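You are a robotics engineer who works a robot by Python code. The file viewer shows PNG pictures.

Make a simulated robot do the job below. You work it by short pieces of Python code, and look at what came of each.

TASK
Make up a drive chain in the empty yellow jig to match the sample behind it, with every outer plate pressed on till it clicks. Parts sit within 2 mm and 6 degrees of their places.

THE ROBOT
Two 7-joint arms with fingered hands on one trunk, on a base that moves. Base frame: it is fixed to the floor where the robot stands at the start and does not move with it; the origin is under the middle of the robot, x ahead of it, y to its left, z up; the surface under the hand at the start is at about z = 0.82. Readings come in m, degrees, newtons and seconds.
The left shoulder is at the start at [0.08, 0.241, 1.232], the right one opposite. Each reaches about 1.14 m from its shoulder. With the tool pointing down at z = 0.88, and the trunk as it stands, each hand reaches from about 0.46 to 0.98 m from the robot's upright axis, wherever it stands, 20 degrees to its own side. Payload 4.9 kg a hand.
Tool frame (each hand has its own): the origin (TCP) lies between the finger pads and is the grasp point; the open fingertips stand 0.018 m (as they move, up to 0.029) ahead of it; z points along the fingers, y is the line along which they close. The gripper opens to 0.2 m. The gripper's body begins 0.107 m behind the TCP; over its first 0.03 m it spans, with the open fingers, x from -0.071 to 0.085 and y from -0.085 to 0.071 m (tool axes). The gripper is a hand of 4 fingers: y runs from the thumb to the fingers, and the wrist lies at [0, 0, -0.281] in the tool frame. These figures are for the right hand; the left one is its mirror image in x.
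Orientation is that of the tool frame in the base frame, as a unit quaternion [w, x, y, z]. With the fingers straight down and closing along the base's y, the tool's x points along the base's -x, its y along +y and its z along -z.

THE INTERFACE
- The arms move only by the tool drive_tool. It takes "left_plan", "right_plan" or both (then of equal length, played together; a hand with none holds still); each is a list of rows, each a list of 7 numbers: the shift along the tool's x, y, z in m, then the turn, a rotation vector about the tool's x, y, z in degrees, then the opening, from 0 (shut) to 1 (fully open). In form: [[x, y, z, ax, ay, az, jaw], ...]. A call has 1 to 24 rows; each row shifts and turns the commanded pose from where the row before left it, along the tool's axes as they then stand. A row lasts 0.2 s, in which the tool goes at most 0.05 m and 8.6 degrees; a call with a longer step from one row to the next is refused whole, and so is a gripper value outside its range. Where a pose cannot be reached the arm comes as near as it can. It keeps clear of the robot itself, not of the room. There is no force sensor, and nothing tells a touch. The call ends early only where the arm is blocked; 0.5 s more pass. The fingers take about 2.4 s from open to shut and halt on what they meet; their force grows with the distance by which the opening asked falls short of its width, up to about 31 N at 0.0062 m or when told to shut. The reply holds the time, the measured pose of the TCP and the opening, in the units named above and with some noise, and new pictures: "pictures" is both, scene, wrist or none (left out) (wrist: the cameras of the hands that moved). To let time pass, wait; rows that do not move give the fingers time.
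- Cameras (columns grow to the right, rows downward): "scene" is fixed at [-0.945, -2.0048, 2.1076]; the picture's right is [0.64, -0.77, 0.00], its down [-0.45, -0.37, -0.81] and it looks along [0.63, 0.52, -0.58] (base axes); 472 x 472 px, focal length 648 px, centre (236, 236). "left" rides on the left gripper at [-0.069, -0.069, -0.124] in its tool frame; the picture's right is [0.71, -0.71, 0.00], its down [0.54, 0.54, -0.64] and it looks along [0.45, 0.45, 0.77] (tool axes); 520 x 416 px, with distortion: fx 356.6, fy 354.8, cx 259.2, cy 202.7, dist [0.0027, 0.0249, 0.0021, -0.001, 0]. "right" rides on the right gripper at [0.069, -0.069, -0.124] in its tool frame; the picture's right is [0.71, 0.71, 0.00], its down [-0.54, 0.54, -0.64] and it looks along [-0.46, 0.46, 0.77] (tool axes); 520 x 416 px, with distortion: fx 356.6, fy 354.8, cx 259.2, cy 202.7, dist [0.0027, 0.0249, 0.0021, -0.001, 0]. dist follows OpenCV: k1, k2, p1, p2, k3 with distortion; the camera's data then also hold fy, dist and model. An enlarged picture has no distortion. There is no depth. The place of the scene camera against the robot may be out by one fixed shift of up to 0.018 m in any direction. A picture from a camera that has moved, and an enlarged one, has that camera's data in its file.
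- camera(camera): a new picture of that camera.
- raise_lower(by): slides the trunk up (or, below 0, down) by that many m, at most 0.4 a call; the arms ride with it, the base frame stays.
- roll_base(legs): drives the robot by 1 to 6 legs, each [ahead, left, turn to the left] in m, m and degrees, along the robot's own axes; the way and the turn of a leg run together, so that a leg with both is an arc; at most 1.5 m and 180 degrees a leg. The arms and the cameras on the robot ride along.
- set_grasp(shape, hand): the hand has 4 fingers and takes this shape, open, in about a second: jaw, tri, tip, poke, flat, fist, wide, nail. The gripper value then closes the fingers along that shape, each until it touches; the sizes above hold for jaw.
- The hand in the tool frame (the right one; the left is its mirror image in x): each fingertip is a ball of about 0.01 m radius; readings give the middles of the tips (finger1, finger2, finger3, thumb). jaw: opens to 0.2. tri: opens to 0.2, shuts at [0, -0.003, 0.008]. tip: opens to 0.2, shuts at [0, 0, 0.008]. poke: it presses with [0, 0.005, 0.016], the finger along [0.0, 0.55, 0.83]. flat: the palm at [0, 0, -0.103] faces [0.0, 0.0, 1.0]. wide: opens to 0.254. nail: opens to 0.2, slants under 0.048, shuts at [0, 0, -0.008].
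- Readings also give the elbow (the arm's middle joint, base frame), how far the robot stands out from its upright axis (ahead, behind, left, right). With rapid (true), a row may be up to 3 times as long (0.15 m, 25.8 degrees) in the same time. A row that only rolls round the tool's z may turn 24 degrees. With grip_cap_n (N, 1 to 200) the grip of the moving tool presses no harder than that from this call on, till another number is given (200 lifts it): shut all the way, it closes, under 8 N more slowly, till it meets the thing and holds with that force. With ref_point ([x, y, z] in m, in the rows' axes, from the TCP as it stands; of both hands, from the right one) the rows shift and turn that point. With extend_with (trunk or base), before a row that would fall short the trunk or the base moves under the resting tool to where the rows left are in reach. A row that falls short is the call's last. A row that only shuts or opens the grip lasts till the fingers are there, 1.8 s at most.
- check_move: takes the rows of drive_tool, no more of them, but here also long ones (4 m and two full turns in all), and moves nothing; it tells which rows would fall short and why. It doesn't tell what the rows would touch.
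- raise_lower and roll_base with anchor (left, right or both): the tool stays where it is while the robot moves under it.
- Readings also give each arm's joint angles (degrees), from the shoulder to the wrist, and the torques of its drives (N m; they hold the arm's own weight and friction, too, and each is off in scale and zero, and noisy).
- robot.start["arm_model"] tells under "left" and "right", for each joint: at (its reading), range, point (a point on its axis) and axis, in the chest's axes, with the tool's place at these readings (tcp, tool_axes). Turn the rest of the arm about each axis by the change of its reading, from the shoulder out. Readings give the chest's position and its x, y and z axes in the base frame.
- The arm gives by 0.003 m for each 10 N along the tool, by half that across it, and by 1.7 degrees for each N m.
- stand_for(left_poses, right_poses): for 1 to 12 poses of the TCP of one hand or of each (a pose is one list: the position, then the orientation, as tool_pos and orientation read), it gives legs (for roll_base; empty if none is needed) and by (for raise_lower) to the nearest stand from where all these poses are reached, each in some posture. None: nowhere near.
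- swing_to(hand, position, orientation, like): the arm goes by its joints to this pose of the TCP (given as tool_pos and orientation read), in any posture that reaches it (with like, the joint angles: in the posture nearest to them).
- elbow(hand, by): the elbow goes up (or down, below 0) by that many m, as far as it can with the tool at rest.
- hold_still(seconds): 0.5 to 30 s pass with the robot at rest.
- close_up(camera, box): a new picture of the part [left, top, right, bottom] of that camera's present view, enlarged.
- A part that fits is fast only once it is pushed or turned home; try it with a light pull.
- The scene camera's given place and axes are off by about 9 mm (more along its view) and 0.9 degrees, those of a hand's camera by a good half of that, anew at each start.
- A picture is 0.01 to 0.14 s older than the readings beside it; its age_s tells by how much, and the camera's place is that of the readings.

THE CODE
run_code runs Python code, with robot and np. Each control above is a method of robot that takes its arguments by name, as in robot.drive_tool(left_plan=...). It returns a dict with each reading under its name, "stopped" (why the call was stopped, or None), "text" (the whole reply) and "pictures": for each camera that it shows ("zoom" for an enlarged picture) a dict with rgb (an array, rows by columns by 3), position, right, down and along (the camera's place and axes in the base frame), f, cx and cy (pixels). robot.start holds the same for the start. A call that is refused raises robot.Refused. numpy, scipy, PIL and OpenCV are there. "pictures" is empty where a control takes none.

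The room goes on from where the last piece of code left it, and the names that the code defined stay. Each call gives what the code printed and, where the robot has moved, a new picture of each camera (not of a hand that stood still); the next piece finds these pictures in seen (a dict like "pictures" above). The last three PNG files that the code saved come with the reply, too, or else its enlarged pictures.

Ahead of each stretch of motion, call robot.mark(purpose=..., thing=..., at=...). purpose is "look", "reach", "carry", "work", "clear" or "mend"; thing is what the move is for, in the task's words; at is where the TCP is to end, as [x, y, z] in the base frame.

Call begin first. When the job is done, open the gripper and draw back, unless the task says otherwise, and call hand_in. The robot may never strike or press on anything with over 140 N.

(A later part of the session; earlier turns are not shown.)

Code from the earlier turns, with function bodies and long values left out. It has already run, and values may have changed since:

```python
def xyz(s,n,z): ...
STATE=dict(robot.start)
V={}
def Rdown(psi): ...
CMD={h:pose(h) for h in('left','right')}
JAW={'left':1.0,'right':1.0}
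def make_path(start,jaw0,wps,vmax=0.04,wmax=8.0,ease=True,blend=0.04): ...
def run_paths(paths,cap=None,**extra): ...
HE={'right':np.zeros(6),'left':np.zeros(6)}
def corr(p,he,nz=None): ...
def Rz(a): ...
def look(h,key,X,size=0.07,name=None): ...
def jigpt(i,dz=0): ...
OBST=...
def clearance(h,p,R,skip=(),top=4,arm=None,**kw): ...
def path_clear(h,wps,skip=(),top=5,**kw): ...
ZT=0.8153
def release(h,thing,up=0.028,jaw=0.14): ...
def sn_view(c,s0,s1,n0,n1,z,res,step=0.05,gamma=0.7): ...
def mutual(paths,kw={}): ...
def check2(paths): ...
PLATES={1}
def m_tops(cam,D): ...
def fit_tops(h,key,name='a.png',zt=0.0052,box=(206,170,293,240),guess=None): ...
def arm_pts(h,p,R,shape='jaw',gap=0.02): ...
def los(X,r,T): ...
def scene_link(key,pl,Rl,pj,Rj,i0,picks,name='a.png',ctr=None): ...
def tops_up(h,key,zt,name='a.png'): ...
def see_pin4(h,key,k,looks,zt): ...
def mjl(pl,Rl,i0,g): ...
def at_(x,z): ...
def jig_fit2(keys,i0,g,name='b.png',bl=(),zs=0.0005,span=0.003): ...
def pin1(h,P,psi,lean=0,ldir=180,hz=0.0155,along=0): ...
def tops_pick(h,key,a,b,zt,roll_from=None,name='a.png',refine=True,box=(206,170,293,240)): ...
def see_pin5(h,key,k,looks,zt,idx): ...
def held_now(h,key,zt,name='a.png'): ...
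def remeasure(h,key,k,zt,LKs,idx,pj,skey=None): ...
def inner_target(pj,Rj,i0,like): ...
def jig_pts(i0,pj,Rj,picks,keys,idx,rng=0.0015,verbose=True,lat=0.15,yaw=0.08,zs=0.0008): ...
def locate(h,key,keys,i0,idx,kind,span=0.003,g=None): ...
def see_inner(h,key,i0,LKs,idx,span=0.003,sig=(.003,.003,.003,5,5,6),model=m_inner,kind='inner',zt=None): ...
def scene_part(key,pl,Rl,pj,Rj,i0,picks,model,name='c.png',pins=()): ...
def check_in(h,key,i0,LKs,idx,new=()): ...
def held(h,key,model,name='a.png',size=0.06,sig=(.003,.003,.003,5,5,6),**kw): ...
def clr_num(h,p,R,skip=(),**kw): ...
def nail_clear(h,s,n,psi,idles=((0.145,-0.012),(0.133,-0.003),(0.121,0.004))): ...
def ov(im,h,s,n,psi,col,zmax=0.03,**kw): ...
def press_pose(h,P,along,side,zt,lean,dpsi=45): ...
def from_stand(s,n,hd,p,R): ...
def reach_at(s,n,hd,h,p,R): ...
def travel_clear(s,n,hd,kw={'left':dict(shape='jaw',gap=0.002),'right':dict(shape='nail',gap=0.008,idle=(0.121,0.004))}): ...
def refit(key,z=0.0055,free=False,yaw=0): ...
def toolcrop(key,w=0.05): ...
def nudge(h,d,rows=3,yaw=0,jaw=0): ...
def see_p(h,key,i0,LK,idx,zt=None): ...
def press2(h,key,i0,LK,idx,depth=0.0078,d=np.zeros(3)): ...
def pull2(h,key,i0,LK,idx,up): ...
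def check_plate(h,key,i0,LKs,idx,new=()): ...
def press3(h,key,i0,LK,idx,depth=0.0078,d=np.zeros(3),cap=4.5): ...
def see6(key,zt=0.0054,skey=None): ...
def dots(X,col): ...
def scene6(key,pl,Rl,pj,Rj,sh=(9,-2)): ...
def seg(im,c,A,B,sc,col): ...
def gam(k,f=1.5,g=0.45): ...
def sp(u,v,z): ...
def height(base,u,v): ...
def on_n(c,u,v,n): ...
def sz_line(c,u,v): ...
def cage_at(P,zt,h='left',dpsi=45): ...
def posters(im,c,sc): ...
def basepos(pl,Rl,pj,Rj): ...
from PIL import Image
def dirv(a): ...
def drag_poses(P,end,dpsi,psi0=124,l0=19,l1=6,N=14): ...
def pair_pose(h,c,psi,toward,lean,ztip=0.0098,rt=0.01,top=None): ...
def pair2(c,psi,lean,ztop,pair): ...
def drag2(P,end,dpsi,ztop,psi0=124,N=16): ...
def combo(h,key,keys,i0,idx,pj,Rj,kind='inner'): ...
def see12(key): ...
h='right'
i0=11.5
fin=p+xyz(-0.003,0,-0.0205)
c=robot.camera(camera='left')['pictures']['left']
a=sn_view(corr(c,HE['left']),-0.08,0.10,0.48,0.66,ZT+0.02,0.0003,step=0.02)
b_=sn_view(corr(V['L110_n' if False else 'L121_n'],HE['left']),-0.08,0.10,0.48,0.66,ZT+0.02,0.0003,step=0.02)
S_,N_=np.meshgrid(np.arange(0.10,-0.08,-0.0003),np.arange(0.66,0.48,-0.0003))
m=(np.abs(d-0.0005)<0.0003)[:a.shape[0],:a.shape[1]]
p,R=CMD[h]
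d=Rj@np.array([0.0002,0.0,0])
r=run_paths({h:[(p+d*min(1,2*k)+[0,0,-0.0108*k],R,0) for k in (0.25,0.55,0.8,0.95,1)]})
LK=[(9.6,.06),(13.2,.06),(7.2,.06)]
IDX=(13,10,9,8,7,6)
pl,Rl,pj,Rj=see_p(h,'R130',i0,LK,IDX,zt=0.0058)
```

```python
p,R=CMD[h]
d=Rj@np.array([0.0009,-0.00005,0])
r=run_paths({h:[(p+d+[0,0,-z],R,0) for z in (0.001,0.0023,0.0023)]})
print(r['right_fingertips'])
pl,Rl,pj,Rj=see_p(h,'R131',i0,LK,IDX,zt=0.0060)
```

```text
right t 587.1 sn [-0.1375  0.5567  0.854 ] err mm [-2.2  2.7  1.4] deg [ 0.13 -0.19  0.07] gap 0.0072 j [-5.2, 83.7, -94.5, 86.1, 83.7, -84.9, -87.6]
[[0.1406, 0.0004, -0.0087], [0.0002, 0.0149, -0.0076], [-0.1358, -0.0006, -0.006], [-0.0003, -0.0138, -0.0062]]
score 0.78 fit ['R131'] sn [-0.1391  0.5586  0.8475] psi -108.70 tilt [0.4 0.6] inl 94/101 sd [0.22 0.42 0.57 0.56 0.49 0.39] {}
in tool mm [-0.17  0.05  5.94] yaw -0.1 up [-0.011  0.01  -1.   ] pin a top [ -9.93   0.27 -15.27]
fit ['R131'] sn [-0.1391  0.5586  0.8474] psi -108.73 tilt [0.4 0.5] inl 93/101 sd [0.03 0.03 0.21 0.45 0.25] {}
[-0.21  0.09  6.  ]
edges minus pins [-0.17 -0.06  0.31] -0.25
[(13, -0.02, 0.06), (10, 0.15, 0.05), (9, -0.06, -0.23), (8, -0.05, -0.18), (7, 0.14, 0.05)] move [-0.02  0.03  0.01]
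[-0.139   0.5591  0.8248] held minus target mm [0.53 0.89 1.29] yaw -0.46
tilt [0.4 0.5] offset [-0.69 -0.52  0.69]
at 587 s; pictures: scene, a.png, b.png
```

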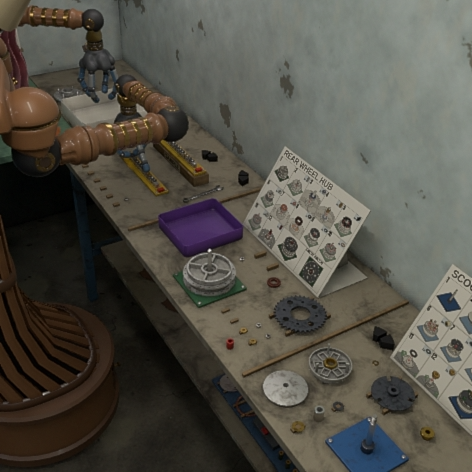

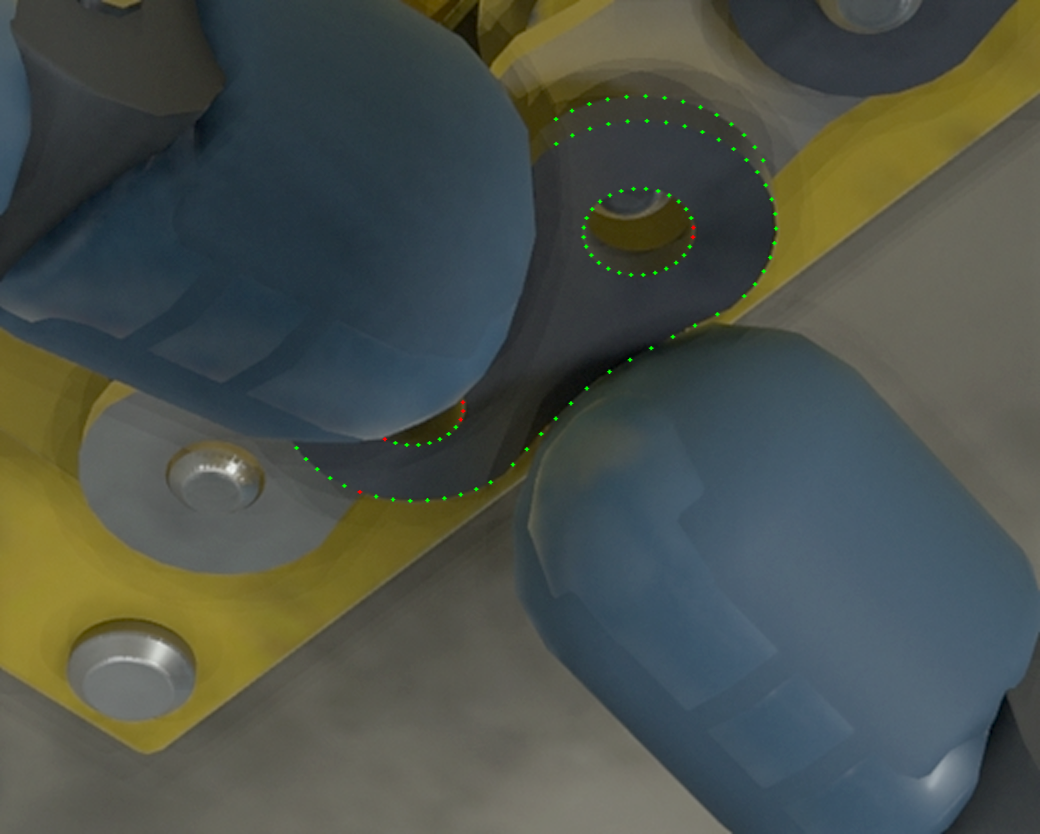

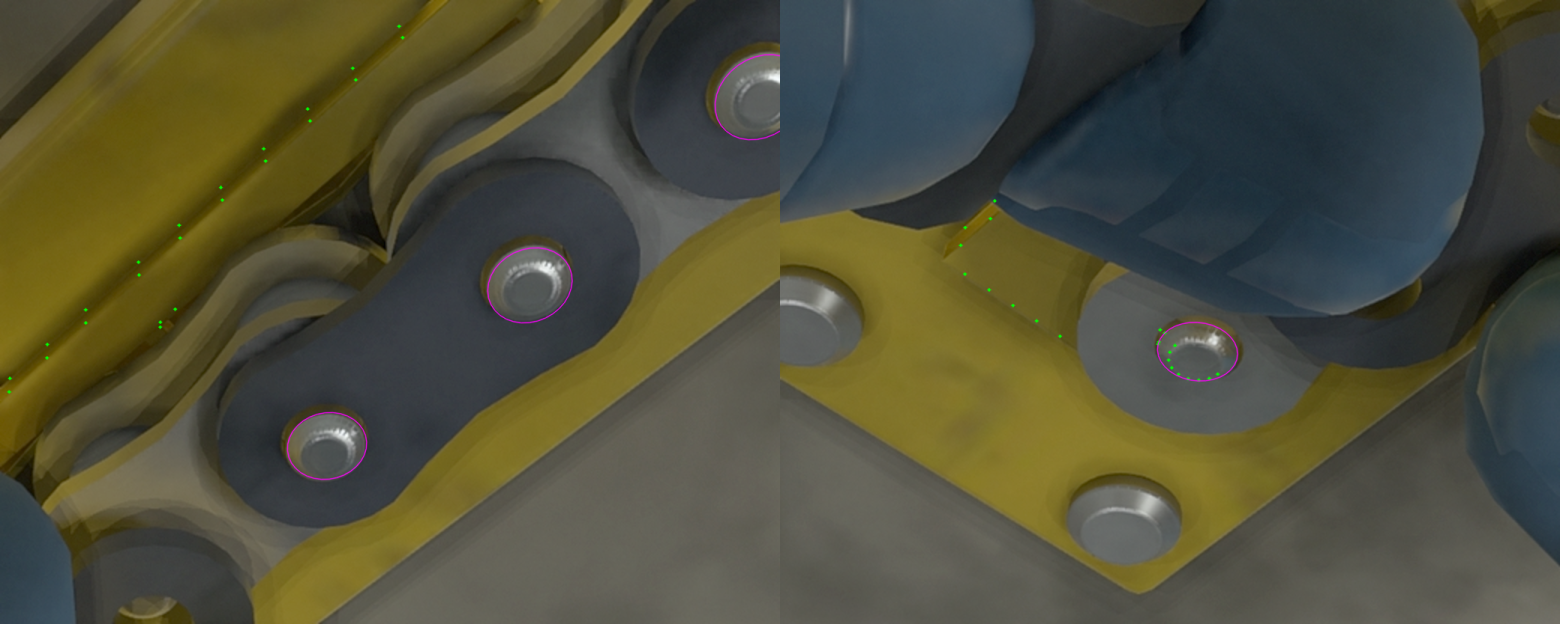

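```python
r=nudge(h,Rj@np.array([-0.00025,-0.0008,0]),yaw=0.3)
pl,Rl,pj,Rj=see_p(h,'R132',i0,LK,IDX,zt=0.0060)
```

```text
right t 587.8 sn [-0.1375  0.5581  0.8545] err mm [-1.6  2.8  1.9] deg [ 0.13 -0.19 -0.23] gap 0.0072 j [-5.2, 83.7, -94.4, 86.0, 83.6, -84.9, -87.8]
score 0.73 fit ['R132'] sn [-0.1394  0.5602  0.8482] psi -109.03 tilt [0.1 0.5] inl 83/99 sd [0.22 0.42 0.57 0.56 0.48 0.38] {}
in tool mm [-0.45  0.35  6.43] yaw 0.2 up [-0.004  0.008 -1.   ] pin a top [-10.05   0.5  -14.84]
fit ['R132'] sn [-0.1396  0.5605  0.8487] psi -108.80 tilt [0.4 0.8] inl 84/100 sd [0.03 0.03 0.21 0.47 0.25] {}
[-0.21  0.09  6.  ]
edges minus pins [-0.22 -0.05  0.38] -0.15
[(13, -0.03, 0.06), (10, 0.17, 0.15), (9, -0.03, -0.15), (8, -0.07, -0.19), (7, 0.13, 0.03)] move [-0.02  0.04  0.03]
[-0.1391  0.5597  0.8261] held minus target mm [ 0.11 -0.43  1.22] yaw -0.43
tilt [0.4 0.8] offset [-0.85 -0.    0.62]
at 588 s; pictures: scene, a.png, b.png
```

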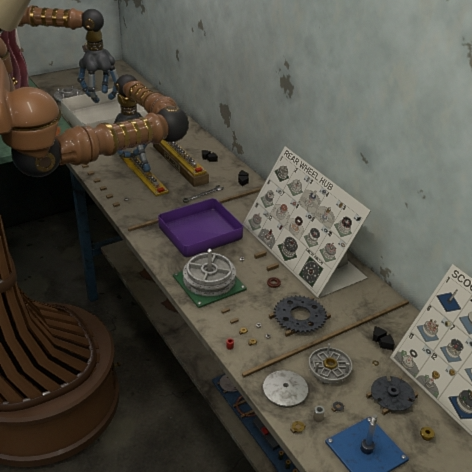

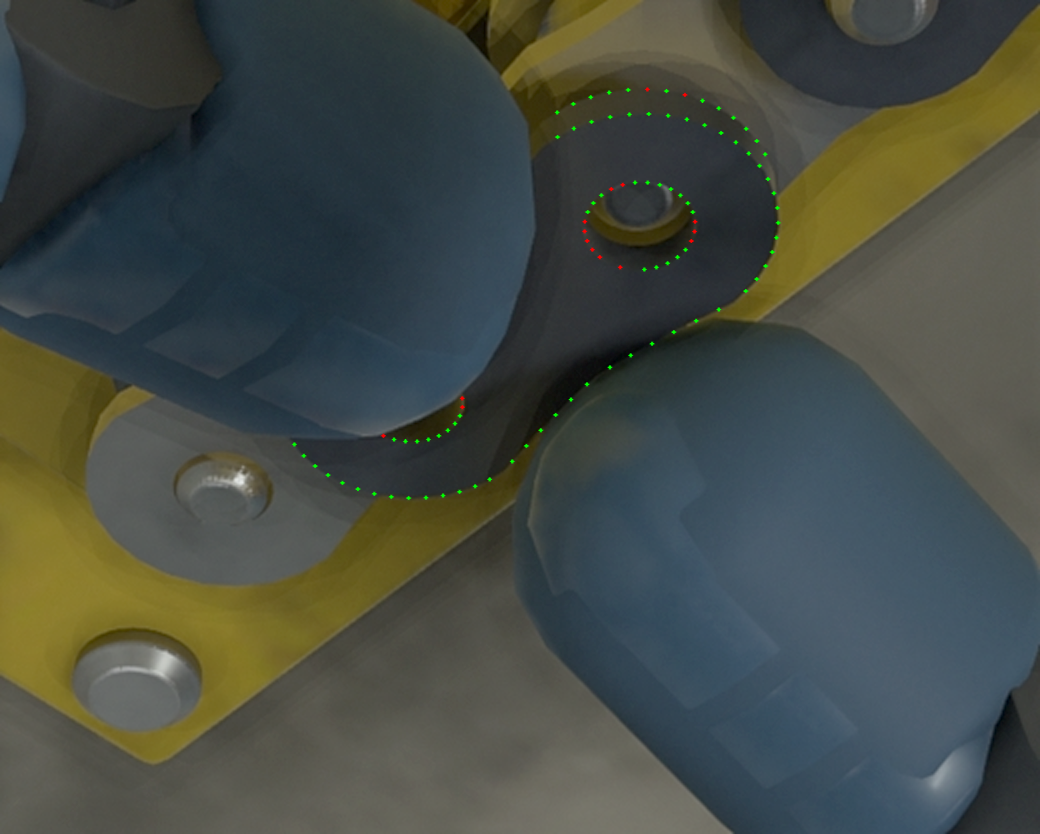

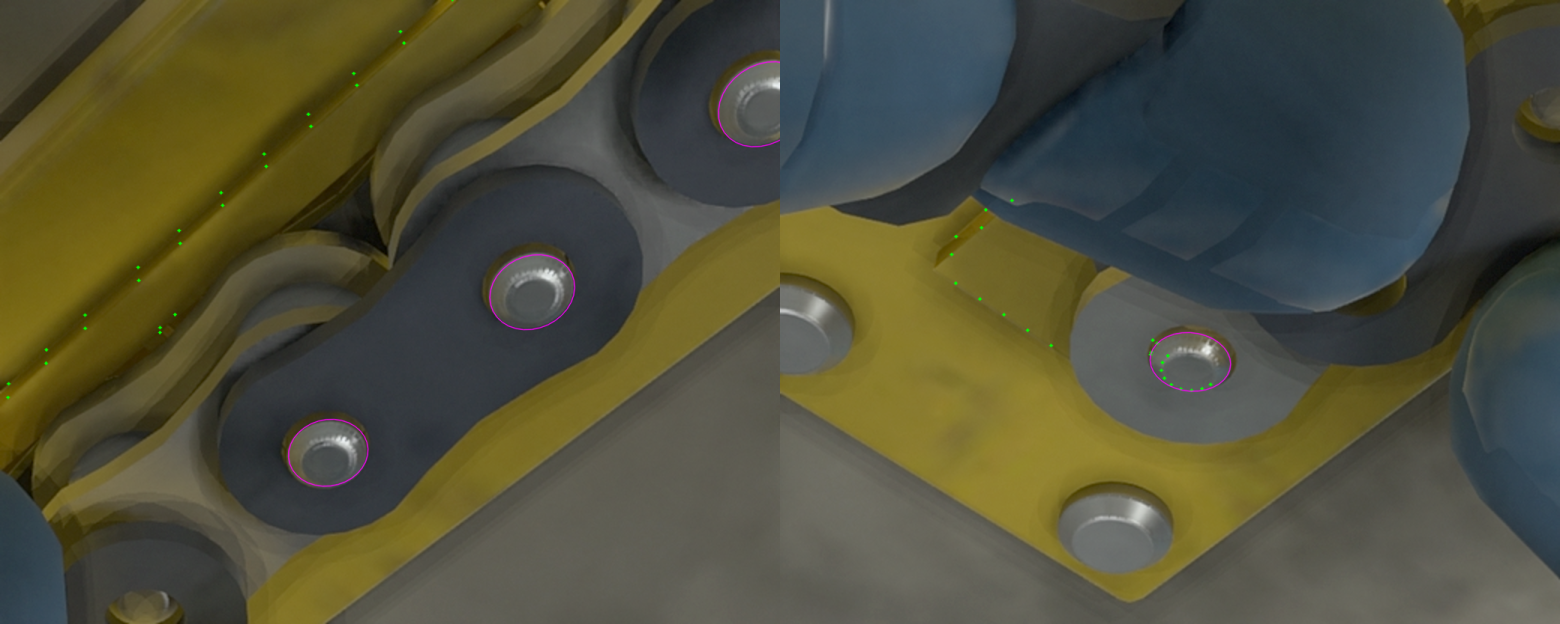

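```python
p,R=CMD[h]
d=Rj@np.array([0.0,0.0001,0])
r=run_paths({h:[(p+d+[0,0,-z],R,0) for z in (0.0012,0.0024,0.0035,0.0035)]})
print(r['right_fingertips'],r['right_joint torques'])
pl,Rl,pj,Rj=see_p(h,'R133',i0,LK,IDX)
```

```text
right t 588.7 sn [-0.1377  0.559   0.8517] err mm [-0.7  2.3  2.6] deg [-0.19 -0.13 -0.23] gap 0.0073 j [-5.5, 83.5, -94.6, 85.5, 83.5, -84.9, -87.9]
[[0.141, 0.0002, -0.0086], [0.0002, 0.0149, -0.0076], [-0.1358, -0.0006, -0.006], [-0.0003, -0.0138, -0.0062]] [-1.53, 39.03, 13.46, 4.49, 0.17, 0.22, -0.05]
score 0.80 fit ['R133'] sn [-0.1382  0.5586  0.8442] psi -108.90 tilt [0.3 0.8] inl 95/97 sd [0.24 0.44 0.61 0.58 0.48 0.39] {}
in tool mm [-0.39  0.34  6.36] yaw 0.1 up [-0.003  0.014 -1.   ] pin a top [ -9.97   0.61 -14.92]
edges minus pins [ 0.09 -0.06  0.21] -0.28
[(13, -0.03, 0.07), (10, 0.18, 0.03), (9, -0.06, -0.11), (8, -0.02, -0.16), (7, 0.11, 0.08)] move [-0.03  0.04  0.01]
[-0.1387  0.5582  0.8249] held minus target mm [ 1.16 -0.   -2.02] yaw -0.69
tilt [0.3 0.8] offset [ 0.04 -0.08  1.24]
at 589 s; pictures: scene, a.png, b.png
```

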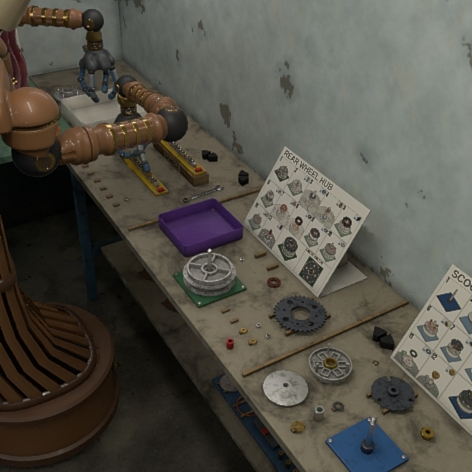

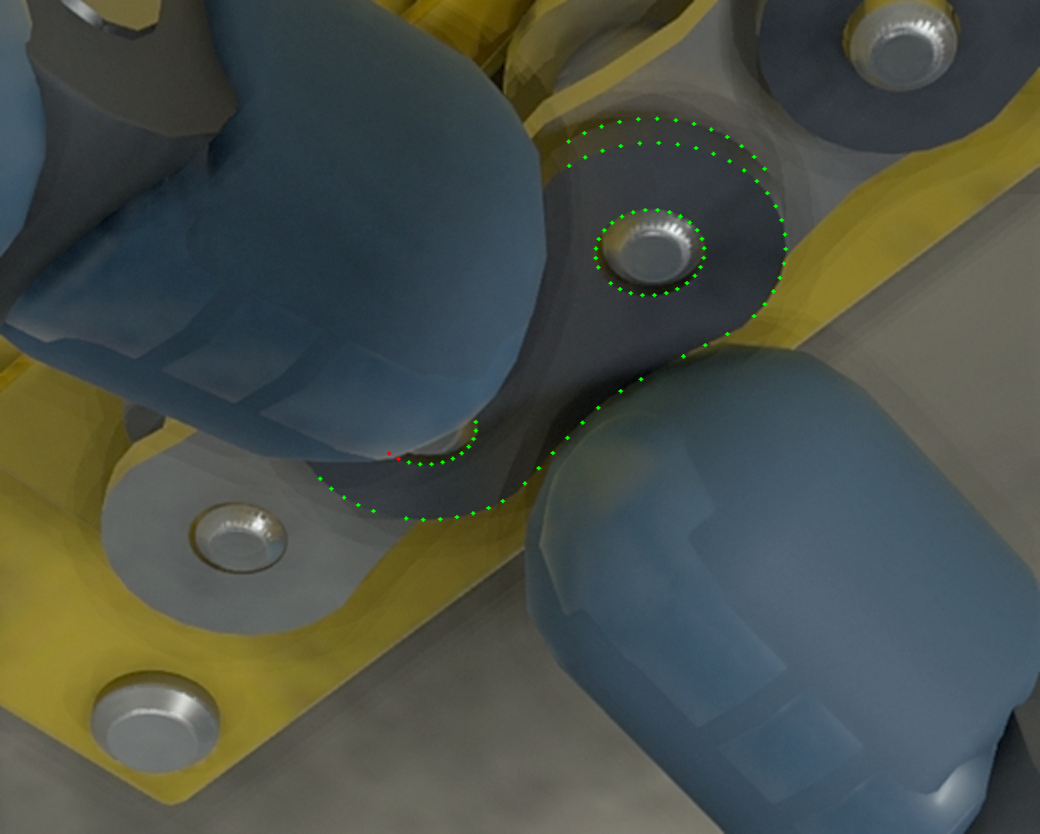

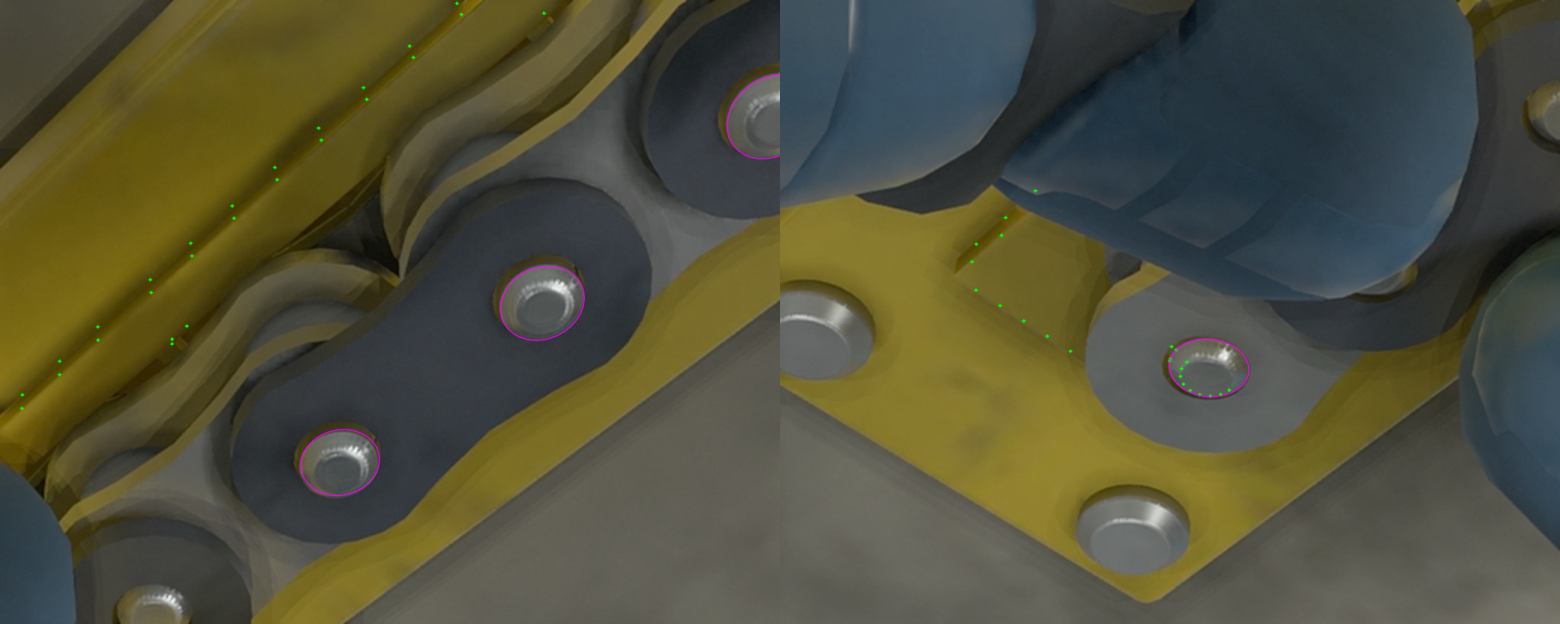

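```python
pl,Rl,pj,Rj=press3(h,'R134',i0,LK,IDX,d=Rj@np.array([-0.0006,0.0001,0]))
basepos(pl,Rl,pj,Rj)
```

```text
right t 590.4 sn [-0.1368  0.5582  0.85  ] err mm [-0.9  3.9  8.7] deg [-0.44 -0.17 -0.23] gap 0.0072 j [-5.7, 83.6, -95.2, 85.2, 83.6, -84.6, -87.8]
[[0.136, 0.0001, -0.0052], [0.0, 0.0146, -0.0069], [-0.131, -0.0001, -0.0029], [-0.0003, -0.0138, -0.0062]] [-1.06, 30.66, 7.1, 2.26, -0.24, 0.27, -0.11]
score 0.71 fit ['R134'] sn [-0.1379  0.5601  0.8434] psi -108.90 tilt [ 0.2 -0.4] inl 80/96 sd [0.19 0.36 0.5  0.49 0.55 0.36] {}
in tool mm [-0.38  0.04  6.22] yaw 0.1 up [ 0.004 -0.009 -1.   ] pin a top [ -9.82  -0.17 -15.12]
edges minus pins [0.12 0.05 0.04] -0.21
[(13, -0.03, 0.05), (10, 0.21, 0.03), (9, -0.03, -0.16), (8, -0.02, -0.15), (7, 0.05, 0.08)] move [-0.01  0.02 -0.07]
[-0.1379  0.5597  0.8254] held minus target mm [ 0.64 -0.02 -3.28] yaw -0.64
tilt [ 0.2 -0.4] offset [ 0.16 -0.28  7.65]
[(0.64, np.float64(1.03)), (0.83, np.float64(1.91)), (0.83, np.float64(1.91)), (0.83, np.float64(1.91))]
fit ['R134'] sn [-0.1379  0.5602  0.8434] psi -108.90 tilt [ 0.2 -0.4] inl 103/112 sd [0.08 0.12 0.18 0.18] {'pr': np.float64(1.91)}
base of link in jig mm [-0.05 -0.3   0.72]
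at 595 s; pictures: scene, b.png, a.png
```

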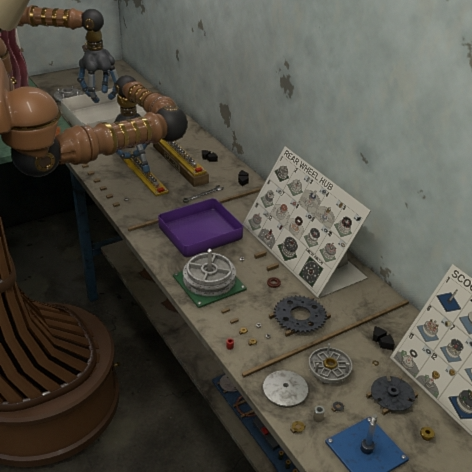

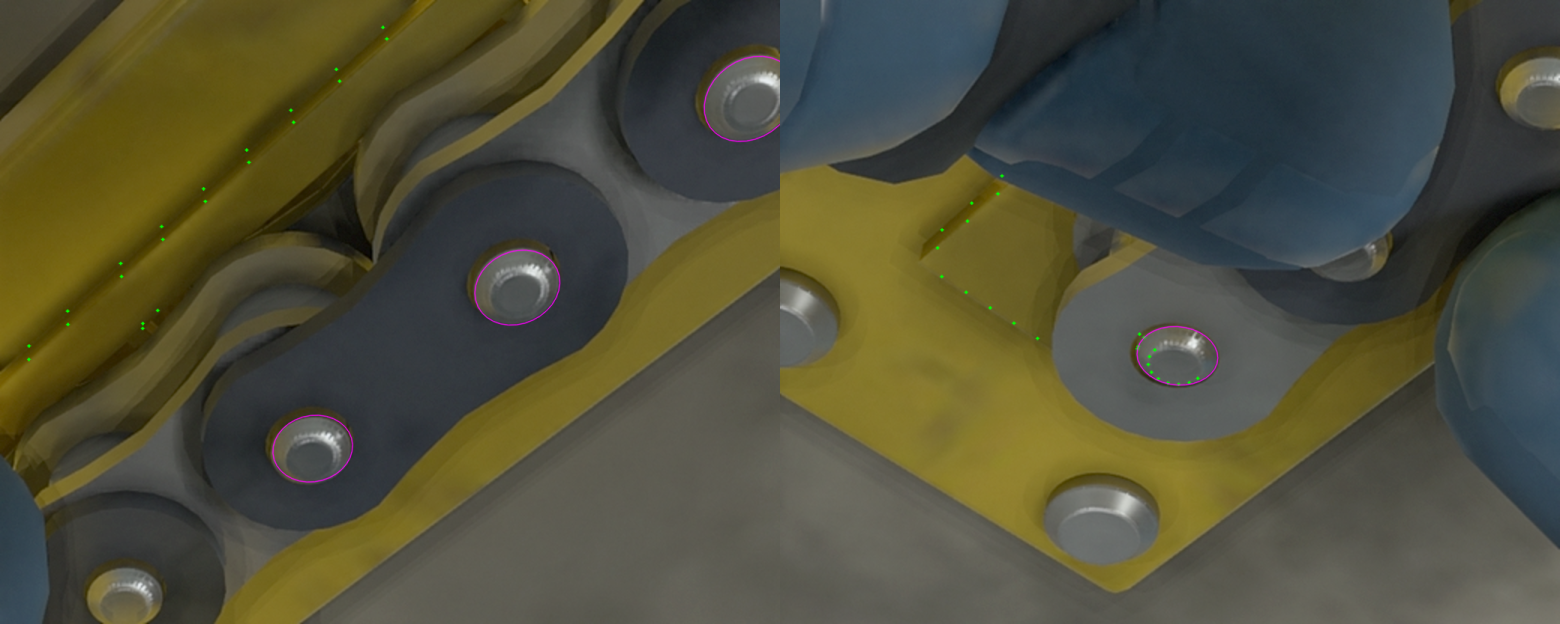

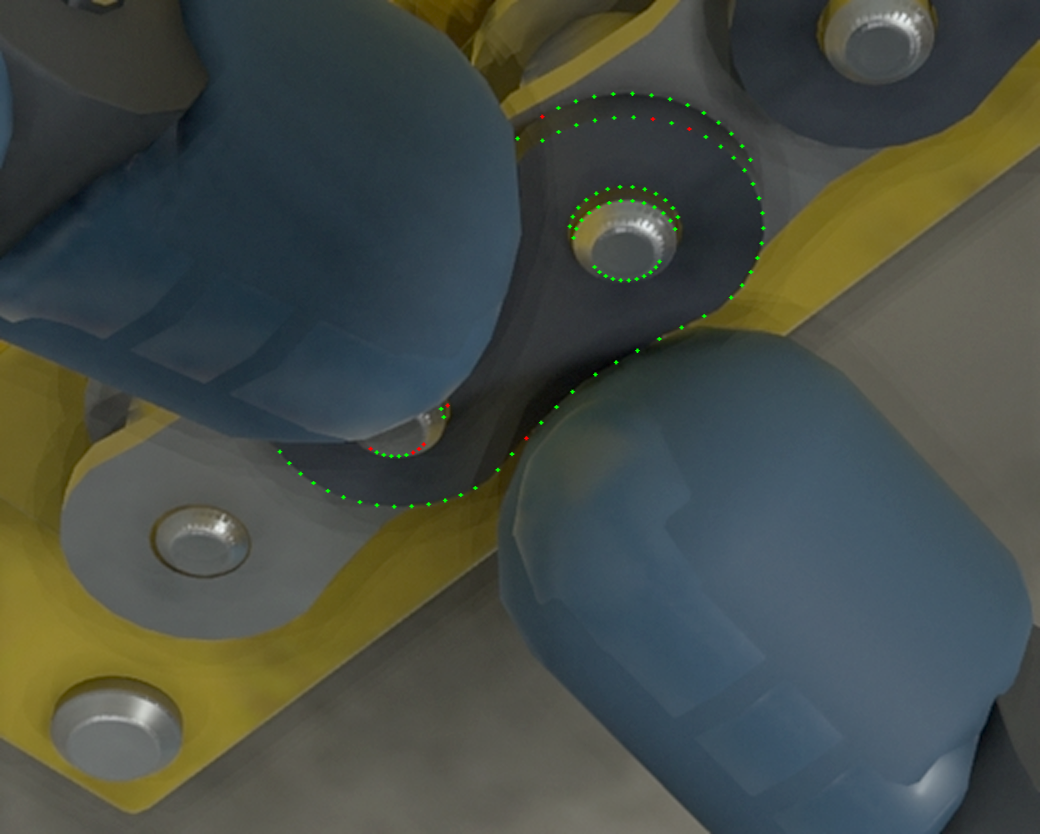

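```python
pl,Rl,pj,Rj=pull2(h,'R135',i0,LK,(13,8,7,6),0.0077)
basepos(pl,Rl,pj,Rj)
```

```text
right t 596.2 sn [-0.1385  0.5589  0.8517] err mm [-0.7  2.1  2.7] deg [-0.55  0.17 -0.23] gap 0.007 j [-5.5, 83.7, -94.9, 85.5, 83.8, -85.0, -87.8]
[[0.1334, 0.0001, -0.0026], [0.0, 0.0146, -0.0069], [-0.1285, 0.0003, -0.0002], [-0.0003, -0.0138, -0.0062]] [-0.73, 38.79, 13.77, 3.11, -0.09, 0.29, -0.17]
score 0.72 fit ['R135'] sn [-0.1396  0.5598  0.8441] psi -108.90 tilt [-0.3 -0.8] inl 84/90 sd [0.2  0.37 0.53 0.53 0.54 0.35] {}
in tool mm [-0.47  0.06  6.52] yaw 0.2 up [ 0.015 -0.014 -1.   ] pin a top [ -9.67  -0.28 -14.93]
edges minus pins [-0.35  0.04  0.43] 0.11
[(13, 0.01, -0.02), (8, -0.21, -0.23), (7, 0.06, 0.29)] move [ 0.06 -0.03 -0.03]
[-0.1385  0.5593  0.8252] held minus target mm [-0.49 -0.07 -2.42] yaw -1.38
tilt [-0.3 -0.8] offset [-1.03 -0.18  1.11]
[(0.64, np.float64(1.08)), (0.81, np.float64(1.88)), (0.81, np.float64(1.88)), (0.81, np.float64(1.89))]
fit ['R135'] sn [-0.1396  0.5598  0.8441] psi -108.90 tilt [-0.3 -0.8] inl 102/109 sd [0.08 0.13 0.19 0.17] {'pr': np.float64(1.88)}
base of link in jig mm [-1.05 -0.23  1.58]
at 596 s; pictures: scene, a.png, b.png, c.png
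```

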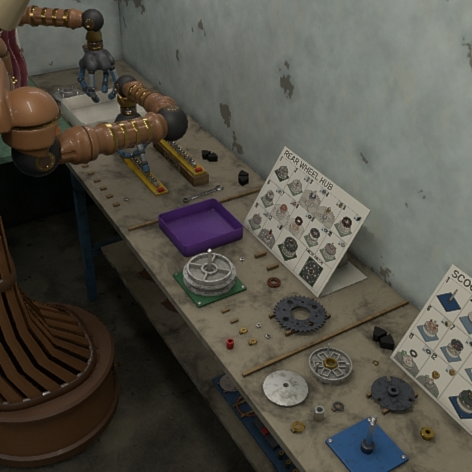

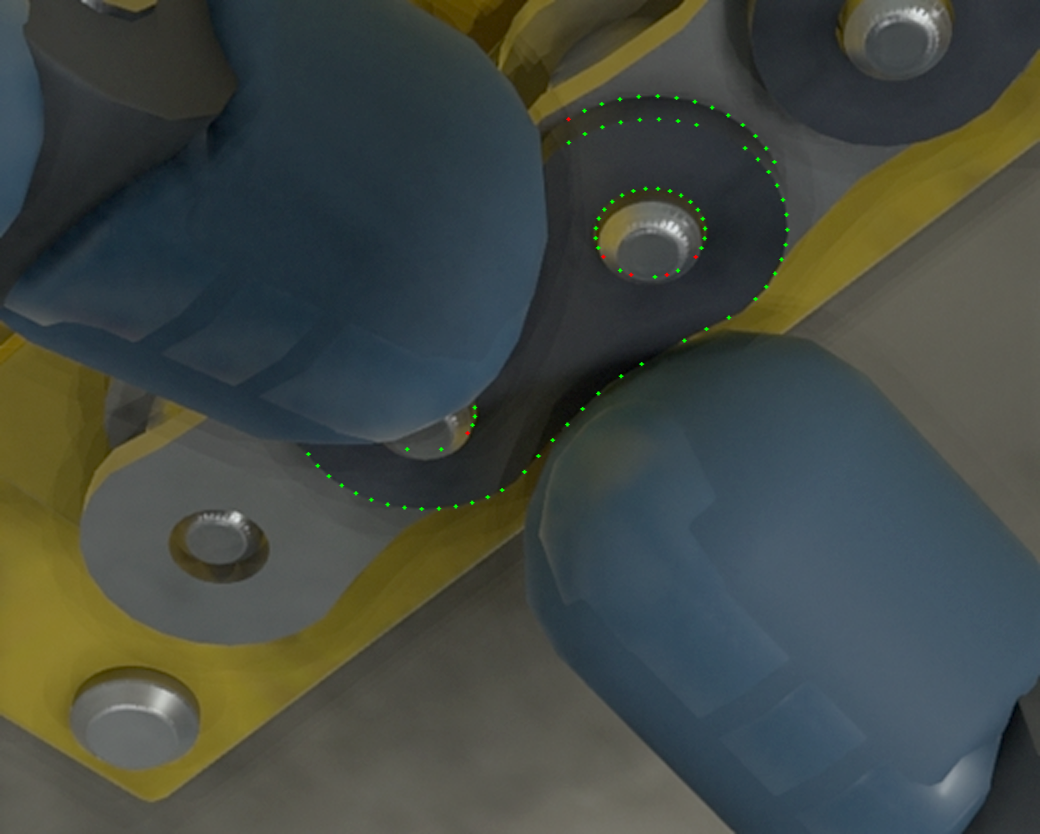

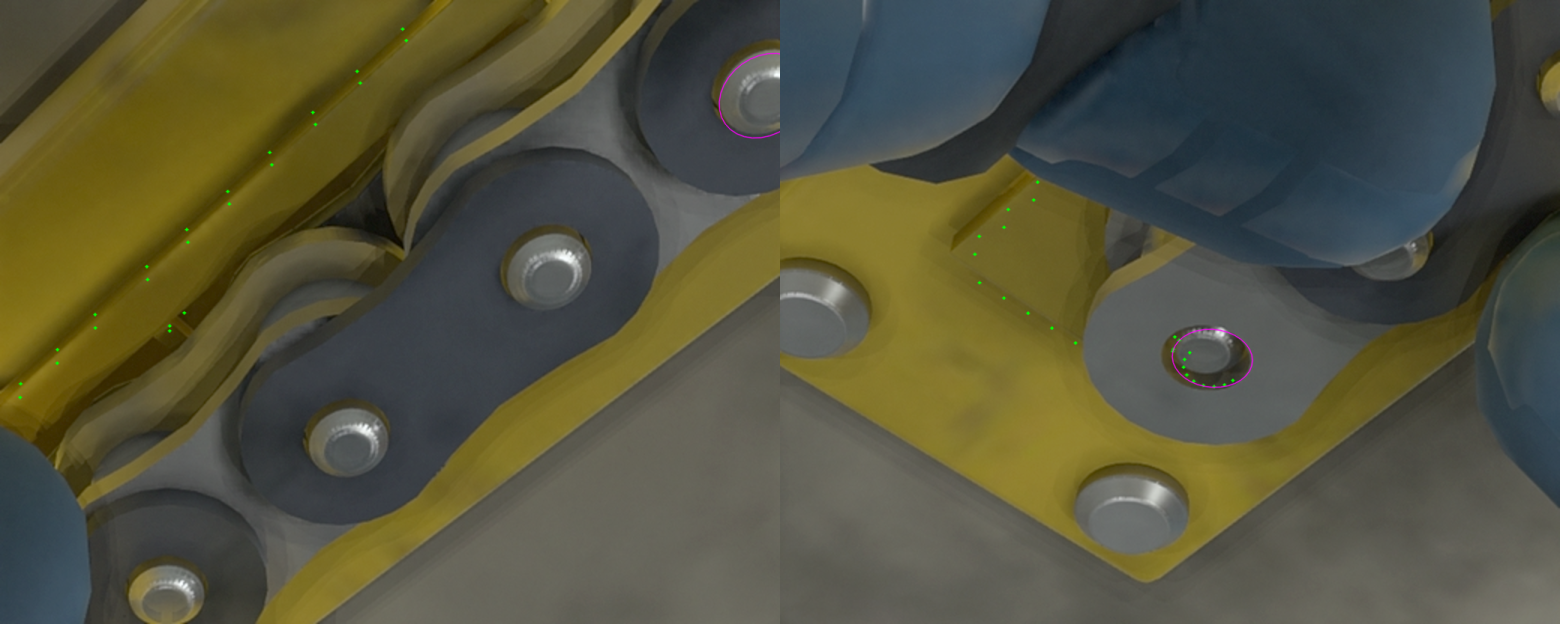

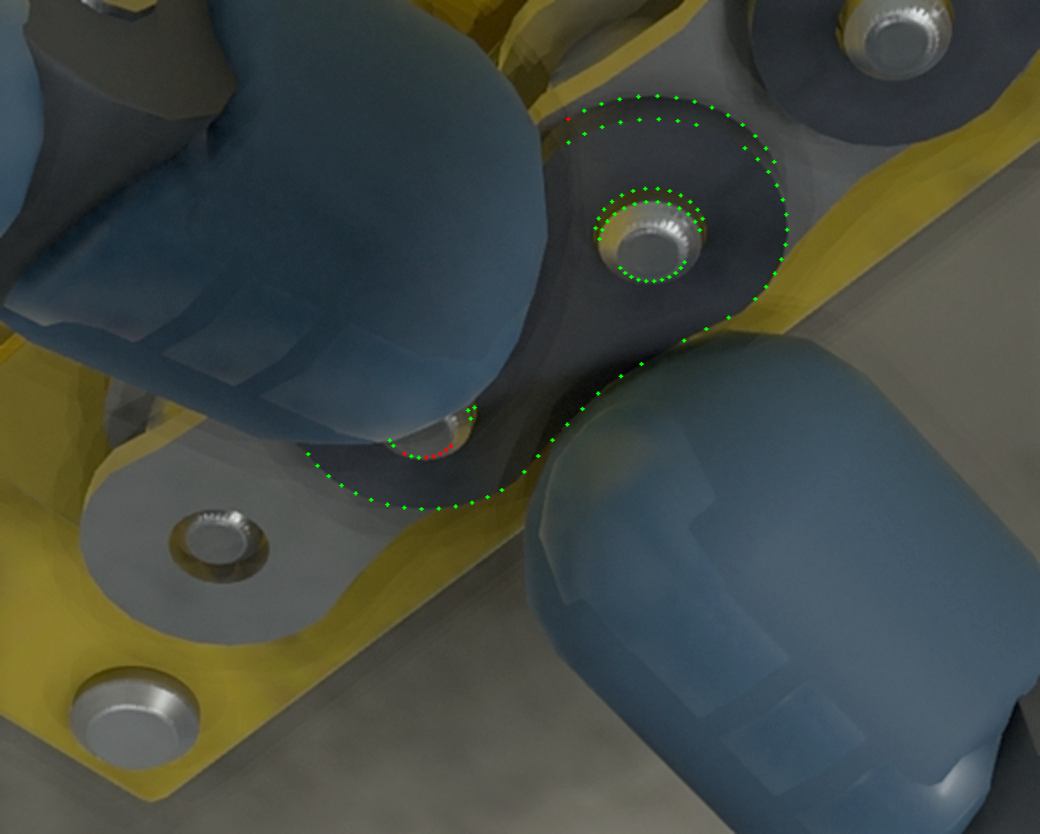

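```python
p,R=CMD[h]
robot.mark(purpose='work',thing='set the pulled link back down',at=list(p-[0,0,0.002]))
r=run_paths({h:[(p+[0,0,-z],R,0) for z in (0.0015,0.003)]})
r=release(h,'outer plate',up=0.036,jaw=0.2)
PLATES.add(6)
pj,Rj,of=check_plate(h,'R136',i0,[(9.4,.06),(13.2,.06),(7,.08)],(13,10,9,8,7,6),(7,8,9,10,11,12))
```

```text
right t 596.9 sn [-0.1381  0.5587  0.8507] err mm [-0.8  2.5  4.7] deg [-0.64  0.1  -0.23] gap 0.007 j [-5.7, 83.6, -95.0, 85.2, 83.7, -85.1, -87.8]
right t 599.6 sn [-0.1375  0.5579  0.8827] err mm [-1.4  3.3  0.7] deg [ 0.13 -0.19 -0.23] gap 0.0388 j [-4.9, 86.1, -93.3, 86.9, 85.9, -86.2, -87.3]
edges minus pins [-0.04 -0.26  0.1 ] -0.09
[(13, 0.03, -0.8), (10, -0.48, 0.19), (9, -0.53, -0.03), (8, -0.03, -0.01), (7, 0.69, -0.1)] move [ 0.03 -0.03  0.52]
score 0.85 fit ['R136'] sn [-0.1397  0.5601  0.8429] psi 70.89 tilt [0.3 0.5] inl 164/167 sd [0.11 0.22 0.36 0.38 0.39 0.21] {}
seat [-0.25  0.42 -1.88] yaw -1.3 tilt [0.3 0.5]
[(0.75, np.float64(0.44)), (0.85, np.float64(1.94)), (0.85, np.float64(1.94)), (0.85, np.float64(1.94))]
fit ['R136'] sn [-0.1397  0.5601  0.8429] psi 70.88 tilt [0.3 0.5] inl 162/167 sd [0.06 0.11 0.19 0.11] {'pr': np.float64(1.93)}
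R136 {7: (0.56, 0.0), 8: (0.0, 0.05), 9: (-0.24, 0.24), 10: (-0.35, 0.39), 11: (-0.56, 0.24), 12: (-0.66, -0.06)}
at 600 s; pictures: scene, right, b.png, a.png
```

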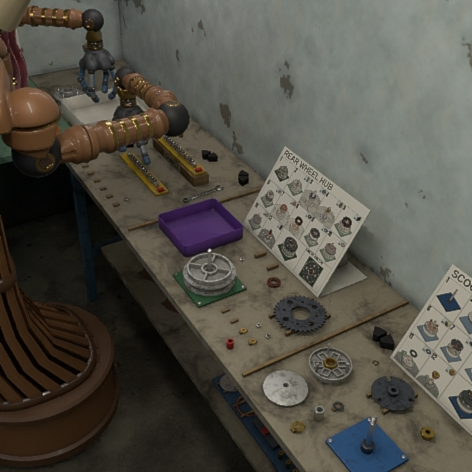

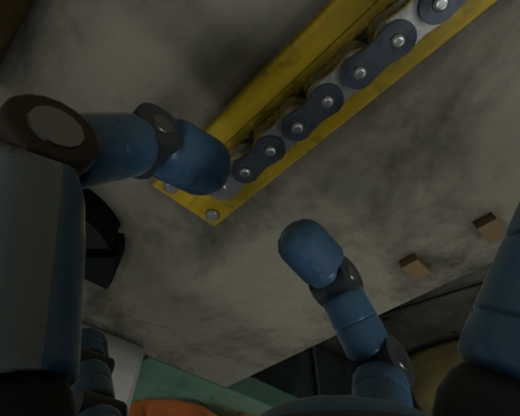

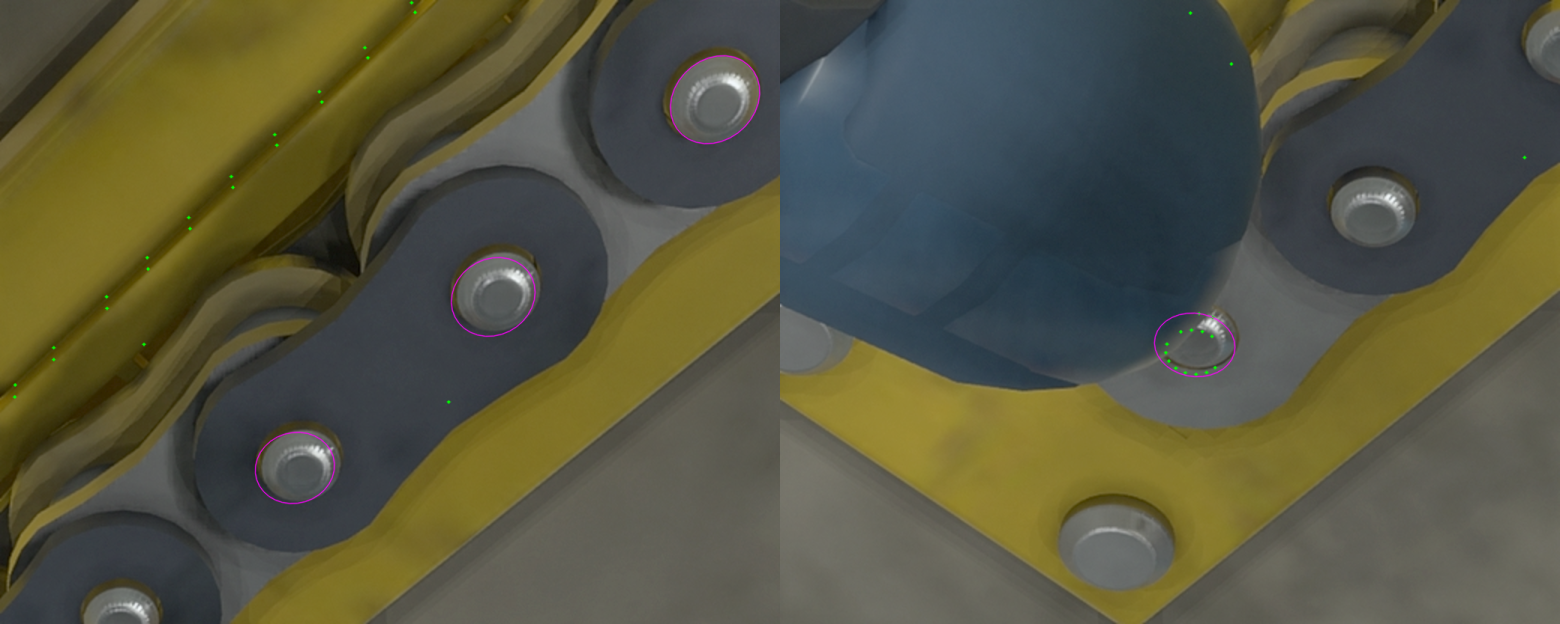

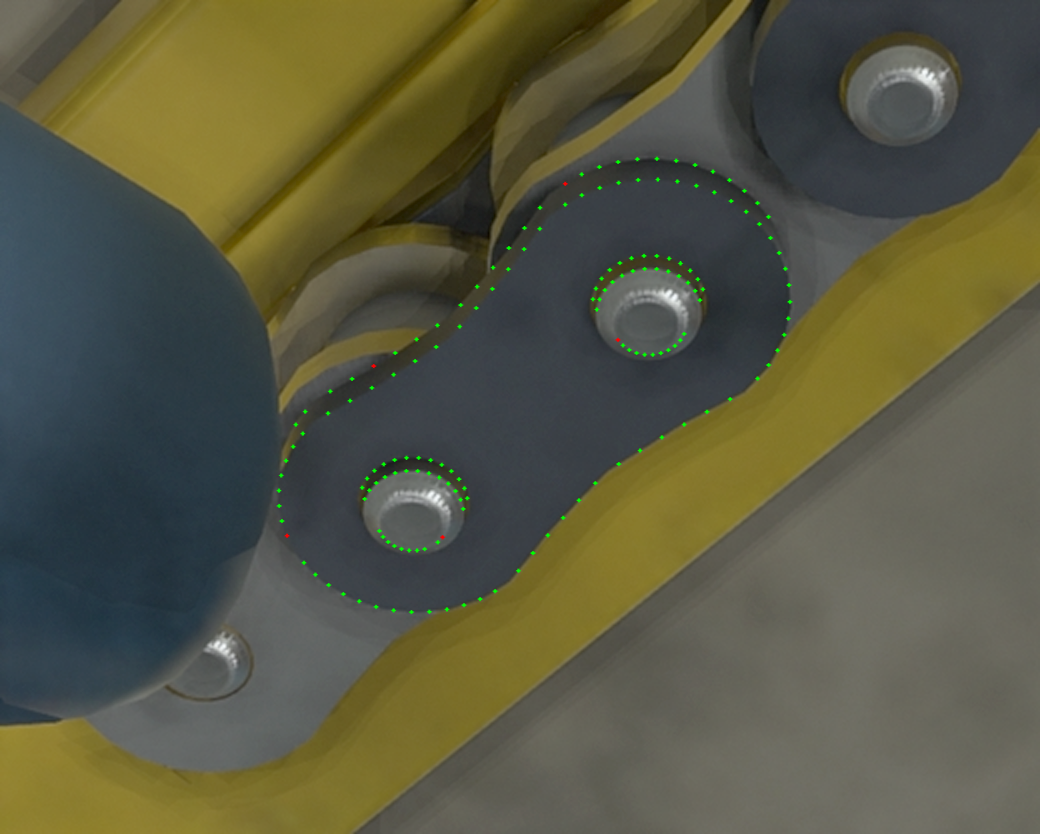

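```python
pr0,Rr0=CMD[h]
wr=[(pr0+xyz(-0.015,0,0.05),Rdown(248),0.25,0.03),(xyz(-0.36,0.55,1.02),Rdown(208),0.55,0.035)]
path=make_path(CMD[h],JAW[h],wr)
ck=check2({h:path});print(ck,path_clear(h,wr,shape='nail'),mutual({h:path},{'left':dict(shape='jaw'),'right':dict(shape='nail')}))
assert ck.startswith('every')
robot.mark(purpose='clear',thing='finished chain',at=list(wr[-1][0]))
r=run_paths({h:path})
look('right','R137',jigpt(6.5,0.015)+xyz(0,0.06,0),0.34)
look('left','L127',jigpt(6.5,0.015)+xyz(0,0.06,0),0.30)
Image.fromarray(gam('R137',2,0.6)).save('a.png');Image.fromarray(gam('L127',2,0.7)).save('b.png')
```

```text
every row is in reach
right fingertips at the last pose, as now bent (base frame): [[0.279, -0.581, 1.034], [0.394, -0.486, 1.029], [0.536, -0.444, 1.034], [0.422, -0.539, 1.028]] 10 rows; jig pins 41 rubber0 48 jig 58 sample 65 sample chain 68 0.06792401730446232
right t 602.7 sn [-0.3594  0.549   1.02  ] err mm [-0.8  0.9  0. ] deg [ 0.    0.   -0.12] gap 0.1094 j [23.5, 94.8, -83.5, 114.1, 96.8, -93.8, -45.0]
at 603 s; pictures: scene, right, a.png, b.png
```

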